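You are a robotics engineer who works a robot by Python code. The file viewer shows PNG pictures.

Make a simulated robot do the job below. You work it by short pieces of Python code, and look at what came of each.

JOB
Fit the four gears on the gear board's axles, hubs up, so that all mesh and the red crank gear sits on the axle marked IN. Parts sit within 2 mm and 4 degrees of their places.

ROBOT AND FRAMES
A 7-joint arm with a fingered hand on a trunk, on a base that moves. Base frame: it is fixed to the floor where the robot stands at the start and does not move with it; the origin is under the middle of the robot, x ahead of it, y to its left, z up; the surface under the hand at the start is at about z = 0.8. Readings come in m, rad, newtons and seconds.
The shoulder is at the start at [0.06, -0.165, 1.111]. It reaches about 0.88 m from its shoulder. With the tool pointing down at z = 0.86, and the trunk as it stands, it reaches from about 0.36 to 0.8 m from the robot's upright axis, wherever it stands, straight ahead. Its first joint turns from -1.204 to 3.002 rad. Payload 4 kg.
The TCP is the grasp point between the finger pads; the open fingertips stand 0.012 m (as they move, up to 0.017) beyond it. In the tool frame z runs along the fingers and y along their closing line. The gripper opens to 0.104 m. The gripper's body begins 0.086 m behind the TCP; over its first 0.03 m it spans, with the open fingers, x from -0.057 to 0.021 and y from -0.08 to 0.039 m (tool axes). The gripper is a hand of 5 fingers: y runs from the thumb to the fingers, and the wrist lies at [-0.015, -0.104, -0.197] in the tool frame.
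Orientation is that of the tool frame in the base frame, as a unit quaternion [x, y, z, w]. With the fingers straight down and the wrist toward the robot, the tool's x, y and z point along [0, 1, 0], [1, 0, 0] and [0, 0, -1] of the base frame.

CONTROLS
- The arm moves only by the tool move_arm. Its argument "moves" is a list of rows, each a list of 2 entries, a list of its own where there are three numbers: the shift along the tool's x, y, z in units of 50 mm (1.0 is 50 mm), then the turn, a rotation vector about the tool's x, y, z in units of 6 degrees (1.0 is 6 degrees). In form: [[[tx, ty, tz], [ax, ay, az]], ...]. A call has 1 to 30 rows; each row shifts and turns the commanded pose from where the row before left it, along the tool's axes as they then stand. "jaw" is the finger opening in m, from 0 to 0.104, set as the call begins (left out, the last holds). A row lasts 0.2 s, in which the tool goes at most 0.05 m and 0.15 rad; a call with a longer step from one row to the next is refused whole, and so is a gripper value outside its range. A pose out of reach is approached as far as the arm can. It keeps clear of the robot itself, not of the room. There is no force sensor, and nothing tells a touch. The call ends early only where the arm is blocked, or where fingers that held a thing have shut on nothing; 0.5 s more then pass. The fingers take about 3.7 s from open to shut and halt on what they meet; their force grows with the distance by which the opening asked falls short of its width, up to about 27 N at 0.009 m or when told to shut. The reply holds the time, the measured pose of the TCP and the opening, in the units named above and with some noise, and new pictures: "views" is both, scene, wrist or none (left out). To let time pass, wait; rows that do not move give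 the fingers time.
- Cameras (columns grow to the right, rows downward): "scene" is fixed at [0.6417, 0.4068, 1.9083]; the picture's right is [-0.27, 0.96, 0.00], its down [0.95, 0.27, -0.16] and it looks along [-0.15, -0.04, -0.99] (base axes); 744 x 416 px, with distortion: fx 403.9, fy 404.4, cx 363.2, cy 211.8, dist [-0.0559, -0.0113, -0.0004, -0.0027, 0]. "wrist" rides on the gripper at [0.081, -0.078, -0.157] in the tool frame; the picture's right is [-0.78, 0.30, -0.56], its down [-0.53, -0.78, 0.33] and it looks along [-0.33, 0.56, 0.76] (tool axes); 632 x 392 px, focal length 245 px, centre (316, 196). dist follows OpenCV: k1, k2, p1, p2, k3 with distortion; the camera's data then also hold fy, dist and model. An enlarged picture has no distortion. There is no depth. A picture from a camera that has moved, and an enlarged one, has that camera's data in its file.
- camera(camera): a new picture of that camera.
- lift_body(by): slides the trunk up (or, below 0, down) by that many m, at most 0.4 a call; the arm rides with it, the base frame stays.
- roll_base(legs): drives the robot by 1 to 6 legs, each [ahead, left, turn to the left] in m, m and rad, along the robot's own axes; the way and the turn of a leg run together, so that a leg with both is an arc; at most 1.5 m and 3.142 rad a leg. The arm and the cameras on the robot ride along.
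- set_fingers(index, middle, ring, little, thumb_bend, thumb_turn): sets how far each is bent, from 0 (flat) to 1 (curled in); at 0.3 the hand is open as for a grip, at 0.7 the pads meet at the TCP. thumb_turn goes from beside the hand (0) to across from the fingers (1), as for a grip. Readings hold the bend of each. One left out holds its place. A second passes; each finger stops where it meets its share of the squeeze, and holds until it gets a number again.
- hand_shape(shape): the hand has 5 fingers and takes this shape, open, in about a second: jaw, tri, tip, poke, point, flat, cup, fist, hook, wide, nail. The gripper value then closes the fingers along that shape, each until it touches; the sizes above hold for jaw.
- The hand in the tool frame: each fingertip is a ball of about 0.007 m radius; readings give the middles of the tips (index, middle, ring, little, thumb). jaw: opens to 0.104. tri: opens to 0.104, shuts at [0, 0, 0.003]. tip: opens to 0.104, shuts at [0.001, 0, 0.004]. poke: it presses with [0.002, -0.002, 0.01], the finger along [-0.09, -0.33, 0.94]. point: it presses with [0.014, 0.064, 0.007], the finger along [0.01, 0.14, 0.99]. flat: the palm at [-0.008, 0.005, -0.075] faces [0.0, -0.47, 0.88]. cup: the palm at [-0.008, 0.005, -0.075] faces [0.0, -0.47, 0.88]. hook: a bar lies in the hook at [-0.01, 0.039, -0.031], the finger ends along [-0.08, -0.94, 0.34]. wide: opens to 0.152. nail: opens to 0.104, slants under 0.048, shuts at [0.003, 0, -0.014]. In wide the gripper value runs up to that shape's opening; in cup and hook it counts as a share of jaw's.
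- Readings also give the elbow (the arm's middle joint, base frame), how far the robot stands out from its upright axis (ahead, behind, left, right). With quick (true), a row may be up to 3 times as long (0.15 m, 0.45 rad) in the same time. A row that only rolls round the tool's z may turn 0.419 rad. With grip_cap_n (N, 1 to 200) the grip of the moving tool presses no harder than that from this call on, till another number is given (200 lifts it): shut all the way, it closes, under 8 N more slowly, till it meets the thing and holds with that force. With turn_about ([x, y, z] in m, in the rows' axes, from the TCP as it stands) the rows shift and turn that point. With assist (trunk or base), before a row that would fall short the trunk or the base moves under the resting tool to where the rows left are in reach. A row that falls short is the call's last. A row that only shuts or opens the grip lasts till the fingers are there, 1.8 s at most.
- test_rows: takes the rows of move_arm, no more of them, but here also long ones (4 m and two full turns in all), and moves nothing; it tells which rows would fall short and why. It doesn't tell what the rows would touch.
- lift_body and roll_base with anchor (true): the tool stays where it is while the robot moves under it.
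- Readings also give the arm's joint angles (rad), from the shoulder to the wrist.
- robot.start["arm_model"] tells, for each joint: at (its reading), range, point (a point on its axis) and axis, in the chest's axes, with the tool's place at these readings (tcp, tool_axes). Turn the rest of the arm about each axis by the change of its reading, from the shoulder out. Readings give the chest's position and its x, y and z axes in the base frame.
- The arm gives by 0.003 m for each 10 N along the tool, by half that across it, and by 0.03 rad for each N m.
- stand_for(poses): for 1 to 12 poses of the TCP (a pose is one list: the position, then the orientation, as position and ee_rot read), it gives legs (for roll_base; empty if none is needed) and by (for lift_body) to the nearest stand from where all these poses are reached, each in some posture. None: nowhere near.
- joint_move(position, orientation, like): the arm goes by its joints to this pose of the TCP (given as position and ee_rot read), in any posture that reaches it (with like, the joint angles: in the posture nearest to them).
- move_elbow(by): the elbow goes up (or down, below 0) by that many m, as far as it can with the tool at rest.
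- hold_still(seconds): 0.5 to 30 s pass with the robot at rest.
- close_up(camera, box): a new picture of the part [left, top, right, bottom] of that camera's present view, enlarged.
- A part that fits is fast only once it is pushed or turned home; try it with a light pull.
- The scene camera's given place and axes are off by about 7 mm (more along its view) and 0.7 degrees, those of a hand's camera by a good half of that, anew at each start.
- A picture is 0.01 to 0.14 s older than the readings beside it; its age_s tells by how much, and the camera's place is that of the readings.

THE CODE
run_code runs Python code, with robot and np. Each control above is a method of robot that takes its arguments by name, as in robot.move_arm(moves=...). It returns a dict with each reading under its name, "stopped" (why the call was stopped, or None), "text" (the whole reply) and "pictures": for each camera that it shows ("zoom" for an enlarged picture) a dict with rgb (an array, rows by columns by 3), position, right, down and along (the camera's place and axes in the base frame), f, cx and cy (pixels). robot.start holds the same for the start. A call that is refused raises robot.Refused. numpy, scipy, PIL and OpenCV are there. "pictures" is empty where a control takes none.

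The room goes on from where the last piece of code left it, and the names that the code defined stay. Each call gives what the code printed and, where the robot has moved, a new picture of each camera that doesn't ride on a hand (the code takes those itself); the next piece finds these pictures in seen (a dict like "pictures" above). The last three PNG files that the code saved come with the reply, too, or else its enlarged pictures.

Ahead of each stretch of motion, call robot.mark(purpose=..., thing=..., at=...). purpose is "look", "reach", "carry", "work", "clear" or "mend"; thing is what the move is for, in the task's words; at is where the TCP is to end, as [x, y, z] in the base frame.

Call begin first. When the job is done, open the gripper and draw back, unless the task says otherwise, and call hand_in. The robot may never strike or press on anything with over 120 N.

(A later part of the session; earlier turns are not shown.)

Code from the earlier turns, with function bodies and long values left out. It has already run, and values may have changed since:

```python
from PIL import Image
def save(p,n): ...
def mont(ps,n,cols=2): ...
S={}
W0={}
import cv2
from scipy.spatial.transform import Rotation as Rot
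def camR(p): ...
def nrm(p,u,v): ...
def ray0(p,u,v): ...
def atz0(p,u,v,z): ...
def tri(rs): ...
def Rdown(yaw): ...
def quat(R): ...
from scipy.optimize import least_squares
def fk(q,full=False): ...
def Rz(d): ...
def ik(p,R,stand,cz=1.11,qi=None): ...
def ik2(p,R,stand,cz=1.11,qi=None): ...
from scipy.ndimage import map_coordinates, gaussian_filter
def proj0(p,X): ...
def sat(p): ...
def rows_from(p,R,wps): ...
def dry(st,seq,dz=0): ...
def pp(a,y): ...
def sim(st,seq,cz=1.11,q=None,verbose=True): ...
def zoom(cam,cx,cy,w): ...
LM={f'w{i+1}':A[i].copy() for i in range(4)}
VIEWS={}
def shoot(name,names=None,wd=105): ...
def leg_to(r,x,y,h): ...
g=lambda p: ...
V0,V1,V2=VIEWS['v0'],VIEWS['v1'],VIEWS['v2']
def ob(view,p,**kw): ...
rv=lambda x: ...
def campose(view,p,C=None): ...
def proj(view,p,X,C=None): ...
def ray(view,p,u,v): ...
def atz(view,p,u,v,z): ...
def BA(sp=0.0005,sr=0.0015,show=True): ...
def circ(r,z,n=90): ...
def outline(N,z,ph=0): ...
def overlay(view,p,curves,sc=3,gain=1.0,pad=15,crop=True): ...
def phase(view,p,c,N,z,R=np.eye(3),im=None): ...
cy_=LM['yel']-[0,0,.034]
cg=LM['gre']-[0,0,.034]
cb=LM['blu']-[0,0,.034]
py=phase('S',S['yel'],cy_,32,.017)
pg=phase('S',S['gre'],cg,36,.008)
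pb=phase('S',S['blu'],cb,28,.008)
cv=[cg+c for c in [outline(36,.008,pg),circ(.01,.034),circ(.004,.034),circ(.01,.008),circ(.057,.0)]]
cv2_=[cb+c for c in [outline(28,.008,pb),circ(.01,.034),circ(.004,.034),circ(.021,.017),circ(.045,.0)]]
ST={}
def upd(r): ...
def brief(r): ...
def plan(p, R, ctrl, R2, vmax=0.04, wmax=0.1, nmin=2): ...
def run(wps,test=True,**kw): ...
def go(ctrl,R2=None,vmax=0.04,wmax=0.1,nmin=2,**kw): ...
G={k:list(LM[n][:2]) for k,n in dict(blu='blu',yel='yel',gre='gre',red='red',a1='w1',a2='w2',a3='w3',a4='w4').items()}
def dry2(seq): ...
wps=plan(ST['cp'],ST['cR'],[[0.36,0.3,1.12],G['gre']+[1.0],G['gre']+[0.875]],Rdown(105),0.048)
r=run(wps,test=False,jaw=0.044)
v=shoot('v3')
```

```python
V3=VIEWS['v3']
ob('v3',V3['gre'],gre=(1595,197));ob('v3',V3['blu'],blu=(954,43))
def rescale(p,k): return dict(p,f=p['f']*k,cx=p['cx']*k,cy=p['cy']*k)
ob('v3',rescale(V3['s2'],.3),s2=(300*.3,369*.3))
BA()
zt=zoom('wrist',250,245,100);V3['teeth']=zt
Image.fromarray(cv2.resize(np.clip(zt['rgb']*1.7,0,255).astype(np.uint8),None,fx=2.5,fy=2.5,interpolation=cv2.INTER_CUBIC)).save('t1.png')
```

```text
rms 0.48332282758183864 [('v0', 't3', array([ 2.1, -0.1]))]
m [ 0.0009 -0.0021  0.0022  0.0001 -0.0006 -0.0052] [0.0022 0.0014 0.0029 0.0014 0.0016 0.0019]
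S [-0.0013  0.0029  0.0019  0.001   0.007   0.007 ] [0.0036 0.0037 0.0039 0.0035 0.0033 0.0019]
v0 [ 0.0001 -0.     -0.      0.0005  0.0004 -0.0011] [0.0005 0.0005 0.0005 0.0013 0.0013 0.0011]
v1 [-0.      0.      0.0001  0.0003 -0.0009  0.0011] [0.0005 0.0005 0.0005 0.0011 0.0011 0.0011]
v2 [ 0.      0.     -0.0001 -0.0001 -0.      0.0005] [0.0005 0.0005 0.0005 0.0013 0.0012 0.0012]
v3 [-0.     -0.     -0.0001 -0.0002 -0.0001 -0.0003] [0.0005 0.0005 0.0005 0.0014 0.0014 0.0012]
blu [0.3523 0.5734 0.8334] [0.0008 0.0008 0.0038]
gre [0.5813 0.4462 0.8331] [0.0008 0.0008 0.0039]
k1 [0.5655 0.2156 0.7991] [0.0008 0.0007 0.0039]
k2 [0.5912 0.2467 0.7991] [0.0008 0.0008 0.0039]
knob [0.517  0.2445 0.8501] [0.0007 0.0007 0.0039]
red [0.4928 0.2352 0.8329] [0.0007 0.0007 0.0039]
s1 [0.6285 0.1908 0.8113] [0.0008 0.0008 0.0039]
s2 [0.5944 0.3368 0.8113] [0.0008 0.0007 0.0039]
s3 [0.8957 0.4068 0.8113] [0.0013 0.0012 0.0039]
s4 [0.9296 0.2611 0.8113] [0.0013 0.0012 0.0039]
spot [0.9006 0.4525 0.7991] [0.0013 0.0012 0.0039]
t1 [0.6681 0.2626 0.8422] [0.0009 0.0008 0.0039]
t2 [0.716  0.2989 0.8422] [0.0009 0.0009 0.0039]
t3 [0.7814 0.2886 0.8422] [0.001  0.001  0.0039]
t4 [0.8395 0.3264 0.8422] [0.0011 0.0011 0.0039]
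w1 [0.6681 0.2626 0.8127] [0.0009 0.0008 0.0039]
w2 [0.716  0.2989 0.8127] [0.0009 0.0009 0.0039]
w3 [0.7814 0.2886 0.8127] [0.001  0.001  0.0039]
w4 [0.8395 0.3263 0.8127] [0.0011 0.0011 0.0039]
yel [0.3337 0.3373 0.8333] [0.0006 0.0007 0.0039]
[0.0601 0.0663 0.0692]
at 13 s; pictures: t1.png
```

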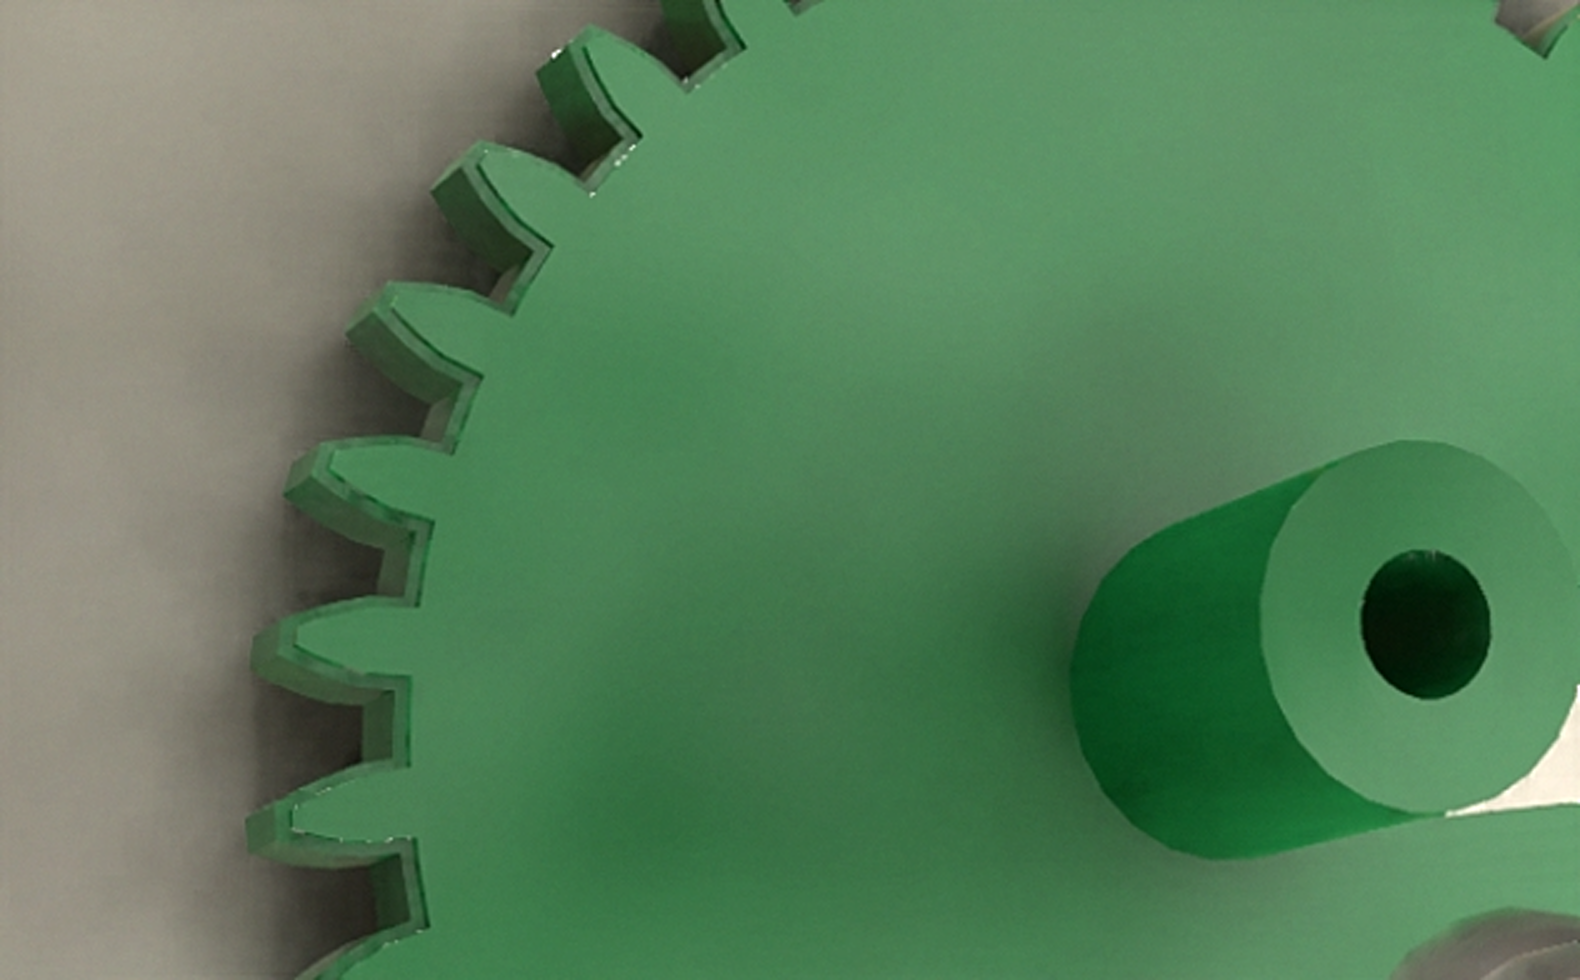

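```python
SH=dict(prof=np.array([(-0.00375,0.00235),(-0.0022,0.0024),(-0.001,0.00228),(0,0.00205),(0.0015,0.0015),(0.003,0.0008)]),lo=(0.0007,0.0063),hi=(0.0097,0.0153),rh=0.0105,rb=0.0042,H=0.034)
GEAR=dict(gre=[(36,'lo')],blu=[(28,'lo')],yel=[(32,'hi')],red=[(12,'lo')])
def poly(N,dw=0,dr0=0):
    pts=[];prof=[(a+dr0,b+dw) for a,b in SH['prof']]
    for k in range(N):
        a=2*np.pi*k/N
        for dr,hw in [(d,-h) for d,h in prof]+prof[::-1]:
            rr=0.0015*N+dr;hw=hw*(1+(dr/0.0015)*(1/N-1/36)*(1 if dr<0 else -2));t=a+hw/rr;pts.append([rr*np.cos(t),rr*np.sin(t)])
    return np.array(pts)
def outline(N,z,ph=0):
    P=poly(N);P=np.c_[P,np.full(len(P),z)]@Rz(np.degrees(ph)).T;return np.vstack([P,P[:1]])
def chroma(p,n):
    a=np.asarray(p['rgb']).astype(float);R_,G_,B_=a[...,0],a[...,1],a[...,2]
    c={'gre':G_-R_,'blu':B_-R_,'yel':R_-B_,'red':R_-G_}[n]
    return c/(a.max(2)+8)
def edges(view,p,n,c,R,rng=5,mask=None):
    # silhouette points of the wheel and rim points of the bore, with the edge found along each normal
    ch=chroma(p,n);lum=gaussian_filter(g(p),0.6);Hh,Ww=ch.shape;out=[]
    N,lv=GEAR[n][0];z0,z1=SH[lv];P=poly(N);P2=np.roll(P,-1,0);K=4
    pj=lambda X:proj(view,p,c+X@R.T)
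    sil=np.zeros((Hh*K,Ww*K),np.uint8)
    for z in np.linspace(z0,z1,25): cv2.fillPoly(sil,[np.round(pj(np.c_[P,np.full(len(P),z)])*K).astype(np.int32)],1)
    hub=np.zeros_like(sil)
    for z in np.linspace(z1,SH['H'],15): cv2.fillPoly(hub,[np.round(pj(circ(SH['rh']+.001,z))*K).astype(np.int32)],1)
    look=lambda M,uv:M[np.clip((uv[:,1]*K).astype(int),0,Hh*K-1),np.clip((uv[:,0]*K).astype(int),0,Ww*K-1)]
    ts=np.arange(-rng-3,rng+3.01,0.25)
    for z in(z0,z1):
        M=np.c_[(P+P2)/2,np.full(len(P),z)];T=np.c_[P2-P,np.zeros(len(P))]
        uv=pj(M);t=pj(M+T*.1)-uv;nn=np.c_[t[:,1],-t[:,0]];nn/=np.linalg.norm(nn,axis=1)[:,None]
        o3=np.c_[T[:,1],-T[:,0],T[:,2]];o3/=np.linalg.norm(o3,axis=1)[:,None];nn*=np.sign(((pj(M+o3*1e-4)-uv)*nn).sum(1))[:,None]
        ok=(look(sil,uv+nn*.8)==0)&(look(sil,uv+nn*2)==0)&(look(sil,uv+nn*4)==0)&(look(hub,uv)==0)&(uv[:,0]>8)&(uv[:,0]<Ww-8)&(uv[:,1]>8)&(uv[:,1]<Hh-8)
        for i in np.nonzero(ok)[0]:
            q=uv[i]+np.outer(ts,nn[i])-.5;cc=map_coordinates(ch,[q[:,1],q[:,0]],order=1);ll=map_coordinates(lum,[q[:,1],q[:,0]],order=1)
            d=cc[:-24]-cc[24:];d2=cc[8:-16]-cc[16:-8];j=np.argmax(d+d2)
            if d[j]<0.2 or cc[j+24]>0.33: continue
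            dl=np.abs(ll[14:-10]-ll[10:-14]);a,b=max(0,j-6),min(len(dl),j+7);jj=a+np.argmax(dl[a:b])
            if dl[jj]>9: j=jj
            out.append((M[i],nn[i],uv[i]+ts[j+12]*nn[i],1.0,o3[i],i%12,z==z1))
    M=circ(SH['rb'],SH['H'],48)[:-1];uv=pj(M);t=np.roll(uv,-1,0)-np.roll(uv,1,0);nn=np.c_[t[:,1],-t[:,0]];nn/=np.linalg.norm(nn,axis=1)[:,None];nn*=np.sign(((uv-uv.mean(0))*nn).sum(1))[:,None]
    for i in range(48):
        if not(8<uv[i,0]<Ww-8 and 8<uv[i,1]<Hh-8): continue
        q=uv[i]+np.outer(ts,nn[i])-.5;ll=map_coordinates(lum,[q[:,1],q[:,0]],order=1);cc=map_coordinates(ch,[q[:,1],q[:,0]],order=1);dl=ll[14:-10]-ll[10:-14];j=np.argmax(dl)
        if dl[j]>5 and cc[j+24]>.25: out.append((M[i],nn[i],uv[i]+ts[j+12]*nn[i],2.0,M[i]*[1,1,0]/SH['rb'],-1,True))
    return out
def fitgear(vps,n,c,R,flat=False,rngs=(8,5,3,2.5),quiet=False):
    c=np.array(c,float)
    for rng in rngs:
        E=[(v_,p,[np.array(k) for k in zip(*edges(v_,p,n,c,R,rng))]) for v_,p in vps];E=[e for e in E if len(e[2])]
        def f(x):
            R2=rv(x[3:6])@R
            return np.concatenate([((proj(v_,p,c+x[:3]+e[0]@R2.T)-e[2])*e[1]).sum(1)*e[3]+np.where(e[5]<0,x[6],x[7])*1e3*e[3] for v_,p,e in E]+[x[3:5]*(1e5 if flat else 1),x[6:8]*2e3])
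        s=least_squares(f,np.zeros(8),x_scale=1e-3,loss='soft_l1',f_scale=0.6);c=c+s.x[:3];R=rv(s.x[3:6])@R
    if not quiet: print(n,'base',c,'top',c+R[:,2]*SH['H'],'tilt deg',np.degrees(R[:2,2]),'ph %.2f'%np.degrees(np.arctan2(R[1,0],R[0,0])),'n',len(s.fun),'mad %.2f'%np.median(np.abs(s.fun)),'bias',s.x[6:]*1e3)
    fitgear.E=E
    return c,R
def gcurves(n,c,R):
    N,lv=GEAR[n][0];return [c+k@R.T for k in [outline(N,SH[lv][1]),circ(SH['rh'],SH['H']),circ(SH['rb'],SH['H']),circ(SH['rh'],SH[lv][1]+.0007 if n!='blu' else .016)]]
vps=[('v3',V3['gre']),('v3',zt),('v0',W0['gre']),('S',S['gre'])]
for vp in [[k] for k in vps]+[vps]: cg,Rg=fitgear(vp,'gre',LM['gre']-[0,0,.034],Rz(-1.3))
cg,Rg=fitgear(vps[:2],'gre',cg,Rg)
for v_,p,e in fitgear.E:
    res=((e[2]-proj(v_,p,cg+e[0]@Rg.T))*e[1]).sum(1)/p['f']*250
    for top in(0,1): print([round(float(np.median(res[(e[5]==k)&(e[6]==top)])),2) if ((e[5]==k)&(e[6]==top)).any() else None for k in range(-1,12)])
zf=zoom('wrist',310,250,190)
def ball(view,p,X,rad):
    o,_=campose(view,p);d=(X-o)/np.linalg.norm(X-o);a=np.cross(d,[0,0,1]);a/=np.linalg.norm(a);b=np.cross(d,a);return X+circ(rad,0)@np.array([a,b,d])
tips=[ST['p']+ST['R']@np.array(t) for t in ST['r']['fingertips']]
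mont([overlay('v3',zt,gcurves('gre',cg,Rg),1.5,1.6,crop=False),overlay('v3',zf,[ball('v3',zf,tips[i],.007) for i in(0,1,4)],3,1.6,pad=40)],'o1.png')
for k in ['v0','v3']:
    rr=robot.start if k=='v0' else ST['r'];Rt=Rot.from_quat(rr['ee_rot']).as_matrix();print(Rt.T@(VIEWS[k]['full']['position']-rr['position']),Rt.T@camR(VIEWS[k]['full']))
```

```text
gre base [0.5821 0.4472 0.7973] top [0.582  0.447  0.8313] tilt deg [-0.1923 -0.2478] ph -1.29 n 351 mad 0.42 bias [-0.0051  0.543 ]
gre base [0.5824 0.4471 0.7975] top [0.5819 0.4469 0.8315] tilt deg [-0.8596 -0.3692] ph -1.56 n 113 mad 0.32 bias [0.109  1.9647]
gre base [0.5853 0.4484 0.7922] top [0.5851 0.4482 0.8262] tilt deg [-0.3124 -0.203 ] ph -1.33 n 368 mad 0.31 bias [0.0116 0.6963]
gre base [0.5805 0.4468 0.7891] top [0.5812 0.4464 0.8231] tilt deg [ 1.2632 -0.7672] ph -1.25 n 793 mad 0.33 bias [-1.294   0.4992]
gre base [0.5814 0.4463 0.7994] top [0.5813 0.446  0.8334] tilt deg [-0.0793 -0.4209] ph -1.27 n 1516 mad 0.68 bias [-0.1571 -0.1865]
gre base [0.582  0.447  0.7977] top [0.5819 0.4469 0.8317] tilt deg [-0.2329 -0.2863] ph -1.31 n 461 mad 0.45 bias [0.0473 0.5546]
[None, 0.26, 0.26, 0.1, 0.02, 0.1, 0.02, 0.16, 0.07, 0.23, 0.23, -0.06, 0.63]
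[0.0, 0.1, 0.19, 0.11, 0.19, 0.11, 0.04, 0.18, 0.24, 0.17, 0.21, 0.24, 0.45]
[None, 0.1, -0.22, -0.14, 0.1, 0.1, -0.02, 0.21, 0.23, 0.19, 0.33, 0.25, 0.42]
[0.04, 0.4, 0.38, 0.28, 0.28, 0.35, -0.02, None, None, None, None, None, 0.31]
[ 0.0815 -0.079  -0.1568] [[-0.7771 -0.5341 -0.3329]
 [ 0.2956 -0.7767  0.5562]
 [-0.5557  0.3338  0.7615]]
[ 0.0823 -0.0777 -0.158 ] [[-0.7755 -0.5349 -0.3354]
 [ 0.2957 -0.7771  0.5555]
 [-0.5578  0.3316  0.7609]]
at 13 s; pictures: o1.png
```

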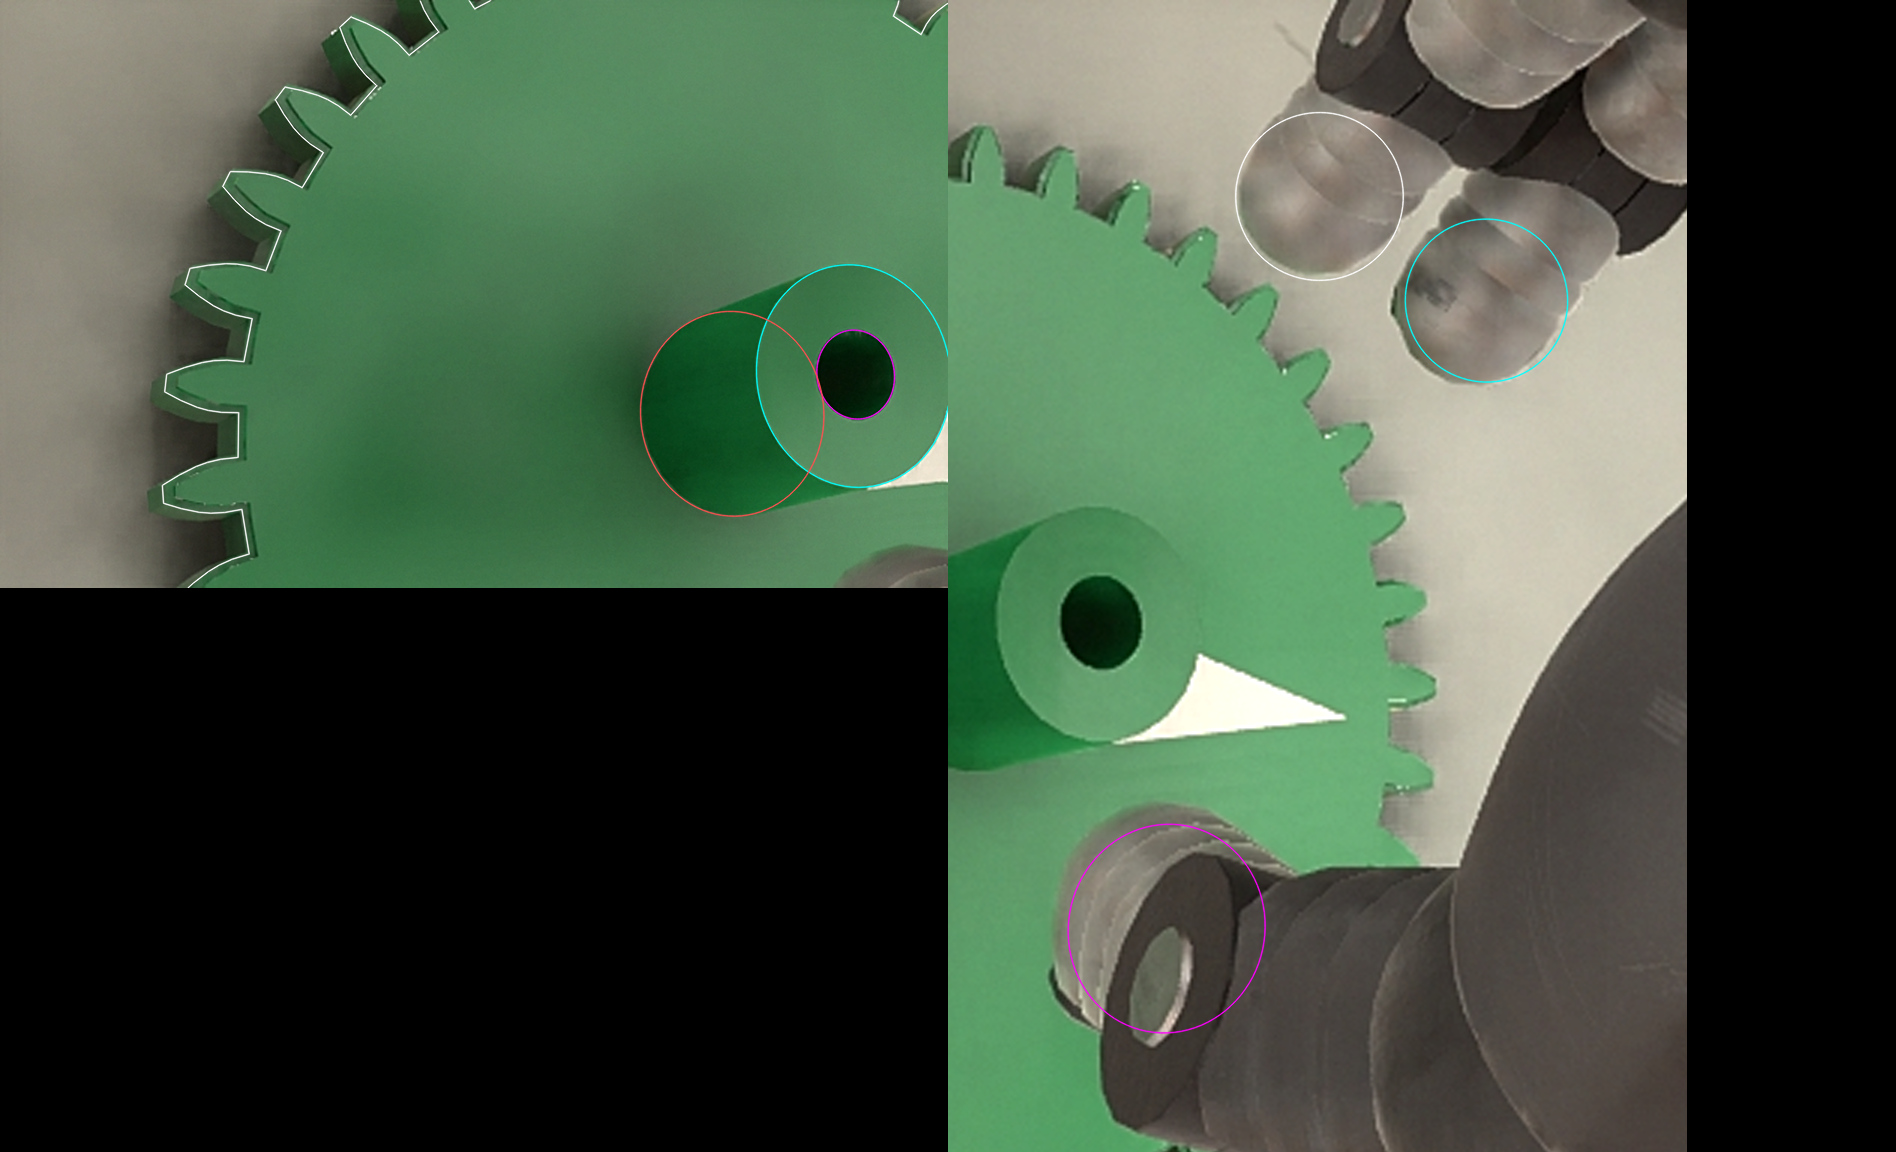

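```python
ALLV=dict(gre=[('v3',V3['gre']),('v3',zt),('v3',zf),('v0',W0['gre']),('v1',V1['gre']),('S',S['gre'])],
 yel=[('v0',W0['yel']),('v1',V1['yel']),('S',S['yel'])],blu=[('v1',V1['blu']),('v3',V3['blu']),('S',S['blu'])])
PH=dict(gre=np.radians(-1.3),yel=py,blu=pb)
POS={n:LM[n].copy() for n in ALLV}
def mids(N,z):
    P=poly(N);return np.c_[(P+np.roll(P,-1,0))/2,np.full(len(P),z)]
for rng in (4,3,2.5):
    EE=[]
    for n in ALLV:
        N,lv=GEAR[n][0];M=mids(N,0)
        for v_,p in ALLV[n]:
            e=[np.array(k) for k in zip(*edges(v_,p,n,POS[n]-[0,0,.034],Rz(np.degrees(PH[n])),rng))]
            idx=np.argmin(np.linalg.norm(e[0][:,None,:2]-M[None,:,:2],axis=2),1);EE.append((n,v_,p,e,idx))
    S0={k:np.array(v_) for k,v_ in SH.items()};P0={k:v_.copy() for k,v_ in POS.items()};H0=dict(PH)
    def setx(x):
        pr=S0['prof'].copy();pr[:,1]+=x[:6];pr[0,0]+=x[6];pr[5,0]+=x[7];SH['prof']=pr;SH['lo']=S0['lo']+x[8:10];SH['hi']=S0['hi']+x[10:12];SH['rb']=float(S0['rb']+x[12])
        for i,n in enumerate(ALLV): POS[n]=P0[n]+x[13+4*i:16+4*i];PH[n]=H0[n]+x[16+4*i]
    def f(x):
        setx(x);o=[];MM={n:mids(GEAR[n][0][0],0) for n in ALLV}
        for n,v_,p,e,idx in EE:
            lv=GEAR[n][0][1];X=MM[n][idx].copy();X[:,2]=np.where(e[6],SH[lv][1],SH[lv][0]);b=e[5]<0
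            X[b]=e[0][b]*[SH['rb']/S0['rb'],SH['rb']/S0['rb'],1]
            o.append(((proj(v_,p,POS[n]-[0,0,.034]+X@Rz(np.degrees(PH[n])).T)-e[2])*e[1]).sum(1)*e[3])
        return np.concatenate(o)
    s=least_squares(f,np.zeros(25),x_scale=1e-3,loss='soft_l1',f_scale=.6);setx(s.x);print(np.median(np.abs(s.fun)))
print({k:np.array(v_)*1e3 for k,v_ in SH.items()},POS,{k:np.degrees(v_) for k,v_ in PH.items()})
for n in ALLV:
    for vp in ALLV[n]: fitgear([vp],n,POS[n]-[0,0,.034],Rz(np.degrees(PH[n])),rngs=(3,2.5))
```

```text
0.44983953030127527
0.4909071712926786
0.4738351766384856
{'prof': array([[-3.8099,  3.1078],
       [-2.2   ,  1.9039],
       [-1.    ,  2.8213],
       [ 0.    ,  1.2457],
       [ 1.5   ,  2.0746],
       [ 2.4517,  0.1664]]), 'lo': array([0.8553, 7.3356]), 'hi': array([10.8265, 17.1759]), 'rh': np.float64(10.5), 'rb': np.float64(4.167645142404468), 'H': np.float64(34.0)} {'gre': array([0.5814, 0.4462, 0.8331]), 'yel': array([0.3339, 0.3372, 0.8328]), 'blu': array([0.3523, 0.5736, 0.833 ])} {'gre': np.float64(-1.2628929990301347), 'yel': np.float64(1.8343852704242718), 'blu': np.float64(-5.188007381179784)}
gre base [0.5814 0.4462 0.799 ] top [0.5814 0.4462 0.833 ] tilt deg [0.0158 0.071 ] ph -1.28 n 279 mad 0.35 bias [-0.0025  0.1074]
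gre base [0.5813 0.4461 0.799 ] top [0.5814 0.4462 0.833 ] tilt deg [0.2426 0.113 ] ph -1.26 n 103 mad 0.41 bias [0.2723 0.1674]
gre base [0.5813 0.4461 0.7992] top [0.5814 0.4461 0.8332] tilt deg [0.0439 0.0494] ph -1.25 n 252 mad 0.31 bias [0.0077 0.1079]
gre base [0.5806 0.4455 0.8   ] top [0.5807 0.4455 0.834 ] tilt deg [ 0.0256 -0.0013] ph -1.33 n 323 mad 0.30 bias [-0.029  -0.0529]
gre base [0.5818 0.4465 0.799 ] top [0.5818 0.4465 0.833 ] tilt deg [-0.0294 -0.0302] ph -1.20 n 235 mad 0.24 bias [-0.1365  0.0333]
gre base [0.5811 0.4465 0.7968] top [0.5812 0.4464 0.8308] tilt deg [ 0.1962 -0.0431] ph -1.28 n 683 mad 0.41 bias [-0.0478  0.4085]
yel base [0.3337 0.3371 0.7996] top [0.3337 0.3371 0.8336] tilt deg [ 0.0547 -0.0089] ph 1.84 n 402 mad 0.34 bias [0.0035 0.0382]
yel base [0.3347 0.3378 0.7974] top [0.3346 0.3378 0.8314] tilt deg [-0.0343  0.0838] ph 1.83 n 284 mad 0.27 bias [-0.0661  0.4605]
yel base [0.3337 0.3373 0.7985] top [0.3338 0.3374 0.8325] tilt deg [0.0944 0.1112] ph 1.84 n 381 mad 0.38 bias [-0.0631  0.1457]
blu base [0.3525 0.5733 0.7993] top [0.3525 0.5733 0.8333] tilt deg [-0.0582 -0.0833] ph -5.12 n 226 mad 0.29 bias [-0.162   0.1183]
blu base [0.352  0.5739 0.7985] top [0.3519 0.5741 0.8325] tilt deg [-0.1171  0.2272] ph -5.09 n 199 mad 0.29 bias [-0.0011  0.6308]
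blu base [0.3527 0.5734 0.8014] top [0.353  0.5733 0.8354] tilt deg [ 0.3667 -0.1087] ph -5.13 n 334 mad 0.46 bias [-0.0832 -0.1322]
at 13 s; pictures: none, as the robot has not moved
```

```python
SH['prof'][:,1]-=0.00065*np.array([1,-1,1,-1,1,-1])
PAIRS=[(robot.start,V0['full']),(ST['r'],V3['full'])]
def mount():
    ts=[];Rs=[]
    for rr,p in PAIRS:
        Rt=Rot.from_quat(rr['ee_rot']).as_matrix();ts.append(Rt.T@(p['position']-rr['position']));Rs.append(Rt.T@camR(p))
    return np.mean(ts,0),Rot.from_matrix(Rs).mean().as_matrix()
MT,MR=np.array([0.0813,-0.0782,-0.1572]),mount()[1]
def toolpose(p):
    R=camR(p)@MR.T;return np.array(p['position'])-R@MT,R
def yawof(R): return np.degrees(np.arctan2(R[1,1],R[0,1]))
def sync():
    p=robot.camera(camera='wrist')['pictures']['wrist'];PAIRS.append((ST['r'],p));a,R=toolpose(p)
    print('here',a,'yaw %.2f'%yawof(R),'z',R[:,2],'off cmd',a-ST['cp'],Rot.from_matrix(R@ST['cR'].T).as_rotvec())
    ST['cp'],ST['cR']=a,R
sync()
R2=Rdown(105);tgt=np.r_[POS['gre'][:2],0.827]-R2[:,1]*0.0013
r=go([np.r_[tgt[:2],0.86],tgt],R2,vmax=0.015)
r=robot.move_arm(moves=[[[0,0,0],[0,0,0]]],jaw=0,grip_cap_n=10);upd(r);brief(r);print(r['fingertips'])
sync()
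v=shoot('v4',['gre','blu']);save(v['full'],'w.png')
c,R=fitgear([('v4',v['gre'])],'gre',POS['gre']-[0,0,.034],Rz(-1.3))
mont([overlay('v4',v['gre'],gcurves('gre',c,R),2,1.5,crop=False)],'o1.png',1)
```

```text
here [0.5787 0.4448 0.8751] yaw 105.05 z [ 0.0018 -0.0019 -1.    ] off cmd [-0.0025 -0.0008  0.0001] [-0.0019 -0.0018  0.0009]
t 14.1 pos [0.5832, 0.4442, 0.8274] yaw 105.06 z [-0.0025  0.0037 -1.    ] open 0.0442 stopped None q [1.726, 1.408, -2.0, 1.77, -2.187, 0.892, -2.077] chest [0.5816, -0.2416, 1.1108] {"joints allow a turn about the tool's z of": [5.585, -0.524]}
  rows 6 cmd [0.5817 0.4449 0.827 ] err [ 0.0015 -0.0007  0.0004] [0.0037 0.0025 0.0011]
t 16.4 pos [0.5832, 0.4441, 0.8278] yaw 105.06 z [-0.0025  0.0037 -1.    ] open 0.012 stopped None q [1.726, 1.408, -2.0, 1.77, -2.187, 0.892, -2.077] chest [0.5816, -0.2417, 1.1108] {"joints allow a turn about the tool's z of": [5.585, -0.524]}
[[0.0082, 0.013, 0.0024], [-0.0092, 0.0094, 0.0038], [-0.025, -0.0069, -0.0609], [-0.0365, -0.0066, -0.0671], [0.0001, -0.0156, 0.0031]]
here [0.5824 0.4454 0.8268] yaw 105.03 z [-0.0004  0.0044 -1.    ] off cmd [ 0.0007  0.0005 -0.0002] [0.0044 0.0004 0.0006]
gre base [0.5812 0.444  0.7978] top [0.5812 0.4441 0.8318] tilt deg [-0.0101  0.1039] ph -1.44 n 237 mad 0.31 bias [-0.0303  0.1835]
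at 16 s; pictures: scene, w.png, o1.png
```

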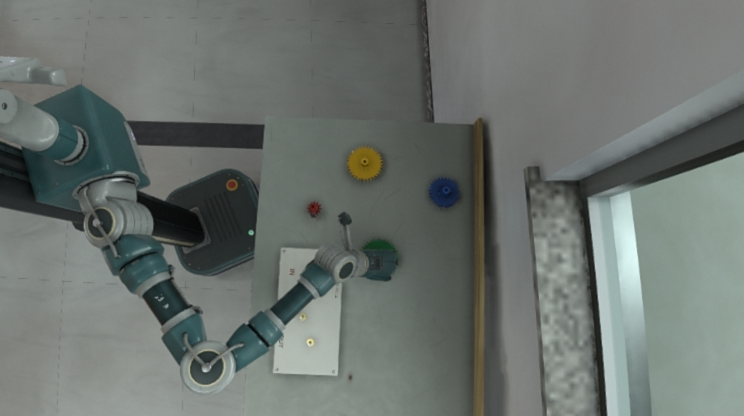

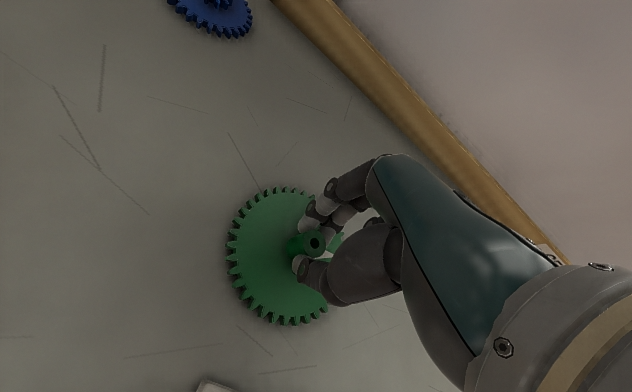

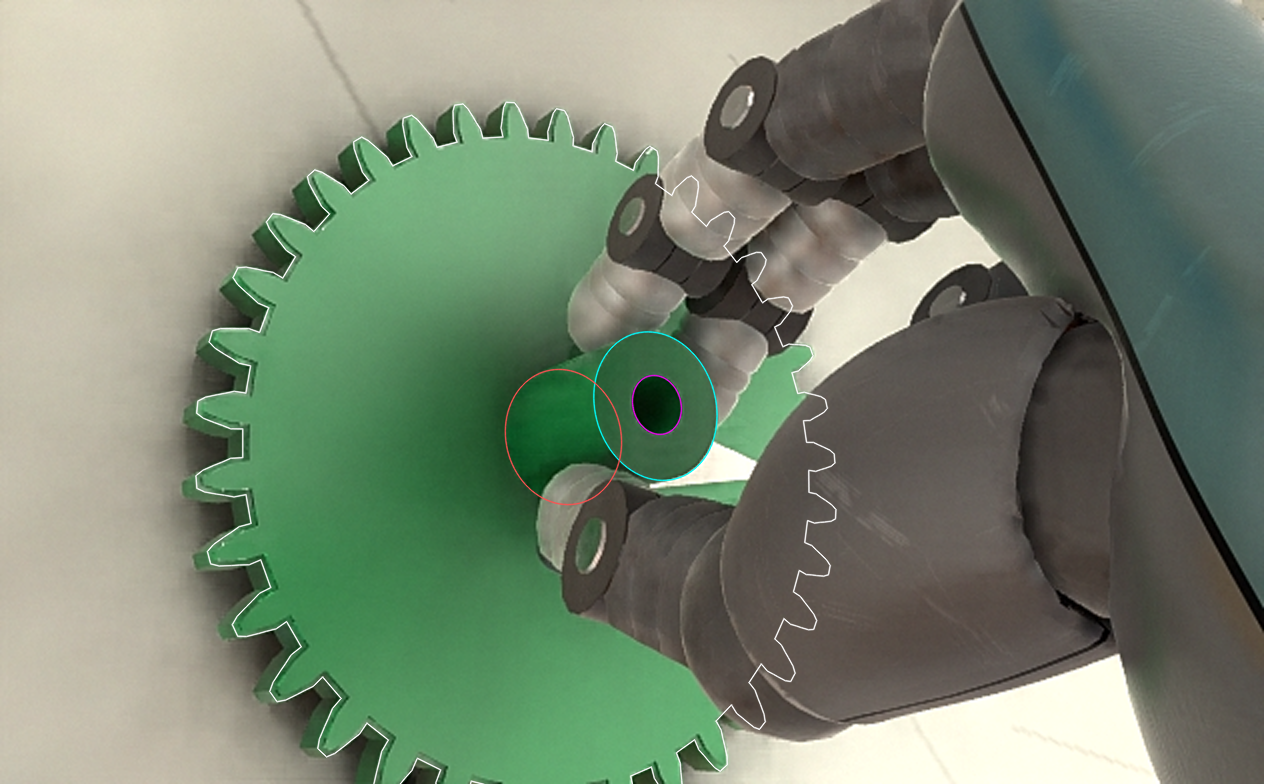

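```python
def inhand(c,R): return ST['cR'].T@(c-ST['cp']),ST['cR'].T@R
hc,hR=inhand(c,R);print(hc)
R2=Rdown(92);tgt=np.r_[LM['w4'][:2],0.854]-R2@hc
robot.mark(purpose='carry',thing='green gear to the OUT axle',at=(LM['w4']-R2@hc).tolist())
p=ST['cp']
r=go([p+[0,0,.09],p+[0.02,-0.01,.09],tgt+[0,0,.045],tgt],R2,vmax=0.03)
sync();print(r['fingertips'])
v=shoot('v5');save(v['full'],'w.png');print(v.keys())
c,R=fitgear([('v5',v['gre'])],'gre',ST['cp']+ST['cR']@hc,ST['cR']@hR);print(inhand(c,R)[0])
mont([overlay('v5',v['gre'],gcurves('gre',c,R),1.5,1.2,crop=False)]+[overlay('v5',v[k],[LM[k]+circ(.009,0),LM['t'+k[1]]+circ(.0025,0)],1.5,1.2,crop=False) for k in v if k[0]=='w'],'o1.png',2)
```

```text
[ 0.0015 -0.0011  0.029 ]
t 20.4 pos [0.843, 0.3275, 0.8826] yaw 92.29 z [-0.0059 -0.0041 -1.    ] open 0.0088 stopped None q [1.892, 2.246, -1.784, 2.072, -2.039, 1.133, -2.604] chest [0.5839, -0.2435, 1.1107] {"joints allow a turn about the tool's z of": [6.283, -0.175]}
  rows 14 cmd [0.8409 0.3275 0.883 ] err [ 0.0021 -0.     -0.0004] [-0.0041  0.0059  0.0051]
here [0.8426 0.3288 0.8827] yaw 92.23 z [-0.0069 -0.0043 -1.    ] off cmd [ 0.0017  0.0013 -0.0002] [-0.0043  0.0069  0.0041]
[[0.0088, 0.0147, 0.0034], [-0.0095, 0.0045, 0.0028], [-0.0247, -0.0036, -0.0647], [-0.0371, -0.0058, -0.0711], [-0.0001, -0.013, 0.0027]]
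dict_keys(['full', 'w2', 'w3', 'w4', 's3', 's4', 'gre'])
gre base [0.8388 0.33   0.8431] top [0.8349 0.3303 0.8769] tilt deg [-6.5328  0.639 ] ph -20.03 n 46 mad 0.12 bias [0.     0.7342]
[0.0035 0.0014 0.0396]
at 20 s; pictures: scene, w.png, o1.png
```

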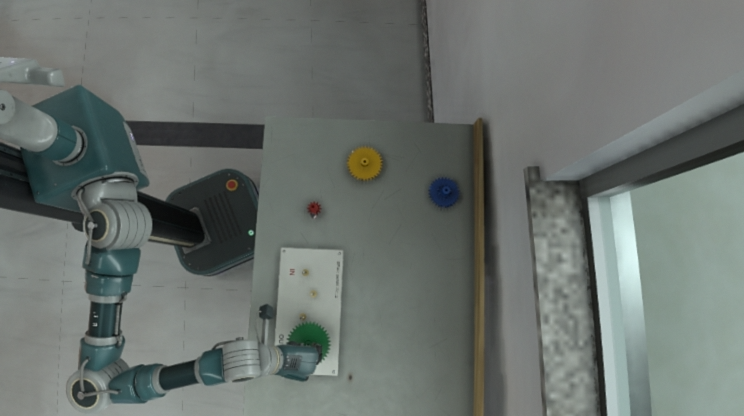

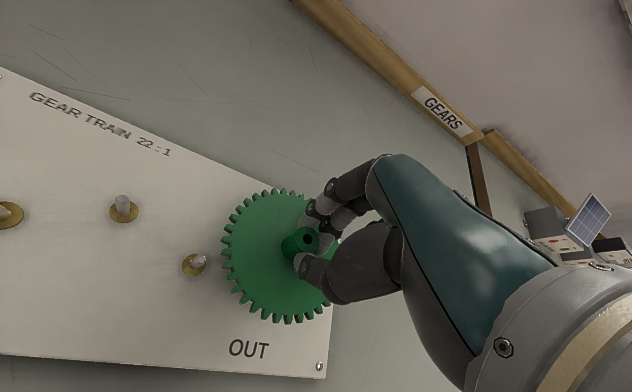

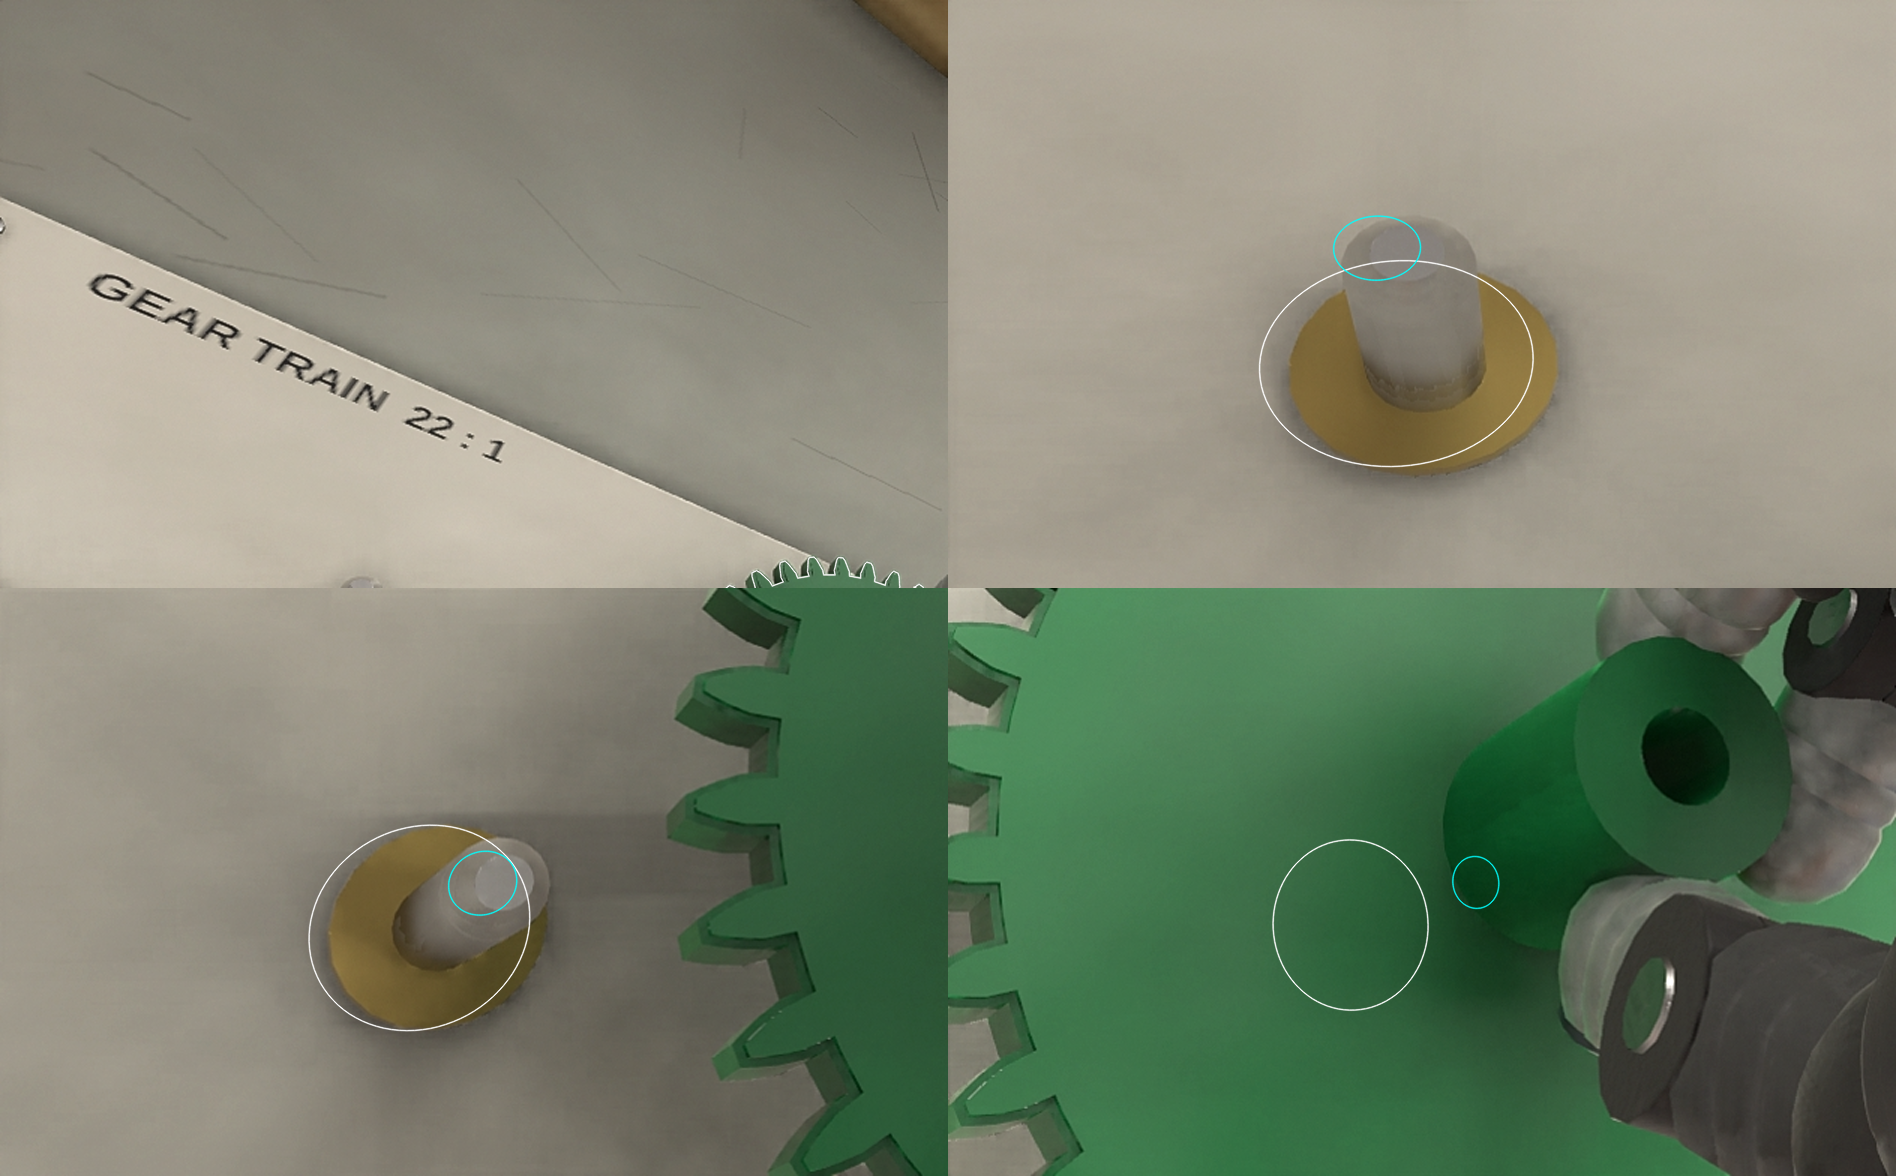

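```python
V5=VIEWS['v5']
V5['gre']=zoom('wrist',290,256,245)
print(nrm(V5['w4'],(1686-948)/1.5,(756-588)/1.5))
def findbore(p,uv,rad=40):
    l=gaussian_filter(g(p),1);u,v_=int(uv[0]),int(uv[1]);m=np.zeros(l.shape,bool);m[max(0,v_-rad):v_+rad,max(0,u-rad):u+rad]=1
    l2=gaussian_filter(g(p),p['f']*.0025/.19);k=np.unravel_index(np.argmin(np.where(m,l2,999)),l.shape);return k[1]+.5,k[0]+.5
x=nrm(V5['w4'],(1686-948)/1.5,(756-588)/1.5);p=V5['gre'];uv=(p['cx']+p['f']*x[0],p['cy']+p['f']*x[1]);print(uv,findbore(p,uv,25))
save(p,'g.png');print(p['position'],V5['full']['position'])
```

```text
[-0.0337  0.1762  1.    ]
(np.float64(361.8062542349912), np.float64(152.69585309662557)) (np.float64(362.5), np.float64(151.5))
[0.7655 0.2482 1.0408] [0.7655 0.2482 1.0408]
at 20 s; pictures: g.png
```

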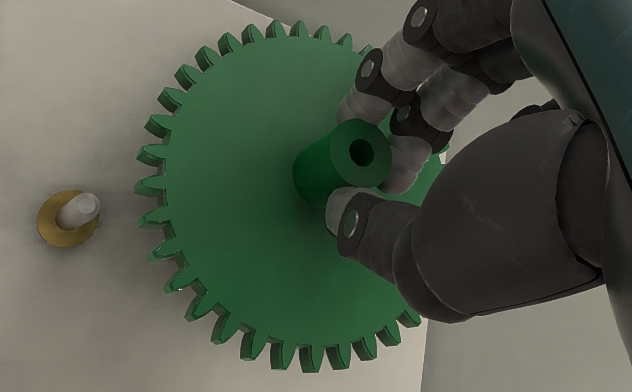

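```python
V5['w1']=zoom('wrist',50,214,100)
def fitcirc(view,p,c,rad,im,sign,rngs=(25,8,3),thr=0.05,sel=None):
    c=np.array(c,float);Hh,Ww=im.shape
    for rng in rngs:
        U_=circ(1,0,96)[:-1];uv=proj(view,p,c+U_*rad);t=np.roll(uv,-1,0)-np.roll(uv,1,0);nn=np.c_[t[:,1],-t[:,0]];nn/=np.linalg.norm(nn,axis=1)[:,None];nn*=np.sign(((uv-uv.mean(0))*nn).sum(1))[:,None]
        ts=np.arange(-rng-2,rng+2.01,.25);I=[];Q=[]
        for i in range(96):
            if not(4<uv[i,0]<Ww-4 and 4<uv[i,1]<Hh-4) or (sel and not sel(U_[i])): continue
            q=uv[i]+np.outer(ts,nn[i])-.5;l=map_coordinates(im,[q[:,1],q[:,0]],order=1,mode='nearest');d=(l[:-16]-l[16:])*sign;d2=(l[4:-12]-l[12:-4])*sign;j=np.argmax(d+d2)
            if d[j]>thr: I.append(i);Q.append(uv[i]+ts[j+8]*nn[i])
        s=least_squares(lambda x:((proj(view,p,c+[x[0],x[1],0]+U_[I]*(rad+x[2]))-Q)*nn[I]).sum(1),np.zeros(3),x_scale=1e-3,loss='cauchy',f_scale=rng/4)
        c[:2]+=s.x[:2];rad+=s.x[2]
    return c,rad,len(I),np.median(np.abs(s.fun))
def gfit(view,p,n,uvb,ztop,R0,phs=None):
    top=atz(view,p,*uvb,ztop);N=GEAR[n][0][0];best=None
    for tx,ty in [(0,0),(.05,0),(-.05,0),(0,.05),(0,-.05)]:
        R=rv([tx,ty,0]);c=top-R[:,2]*.034
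        ph=phase(view,p,c,N,np.mean(SH[GEAR[n][0][1]]),R,chroma(p,n).clip(0,.5))
        try: c,R=fitgear([(view,p)],n,c,R@Rz(np.degrees(ph)),quiet=True)
        except Exception as e: continue
        e=fitgear.E[0][2];res=((e[2]-proj(view,p,c+e[0]@R.T))*e[1]).sum(1);sc=(np.abs(res)<.7).sum()
        if best is None or sc>best[0]: best=(sc,c,R)
    return fitgear([(view,p)],n,best[1],best[2],rngs=(3,2.5))
c,R=gfit('v5',V5['gre'],'gre',(362,152.5),0.888,None)
c,R=fitgear([('v5',V5[k]) for k in('gre','w3','w4')],'gre',c,R,rngs=(4,3));print(inhand(c,R)[0])
ims=[overlay('v5',V5['gre'],gcurves('gre',c,R),1.5,1.2,crop=False)]
for k in ['w1','w2','w3']:
    cc,rad,n_,mad=fitcirc('v5',V5[k],LM[k]+[.0018,0,-.0005],.009,chroma(V5[k],'yel'),1,thr=.15);print(k,cc,cc-LM[k],rad,n_,mad)
    ims.append(overlay('v5',V5[k],[cc+circ(rad,0)],1.5,1.2,crop=False))
mont(ims,'o1.png');mont([V5['w2'],V5['w3'],V5['s4']],'a.png',3)
```

```text
gre base [0.8383 0.327  0.8506] top [0.8361 0.3291 0.8844] tilt deg [-3.7651  3.6682] ph -8.19 n 307 mad 0.17 bias [ 0.0647 -0.1721]
gre base [0.8384 0.327  0.8505] top [0.8361 0.3292 0.8844] tilt deg [-3.775   3.6664] ph -8.19 n 414 mad 0.21 bias [ 0.1474 -0.1699]
[ 0.0041 -0.0015  0.0322]
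w1 [0.6701 0.2633 0.8122] [ 0.002   0.0007 -0.0005] 0.009239318981851097 50 0.7770613067821459
w2 [0.7177 0.2996 0.8122] [ 0.0017  0.0007 -0.0005] 0.009012637492609683 81 0.6968833188404108
w3 [0.7828 0.2894 0.8122] [ 0.0014  0.0008 -0.0005] 0.00896912998948187 82 0.3190706440449525
at 20 s; pictures: o1.png, a.png
```

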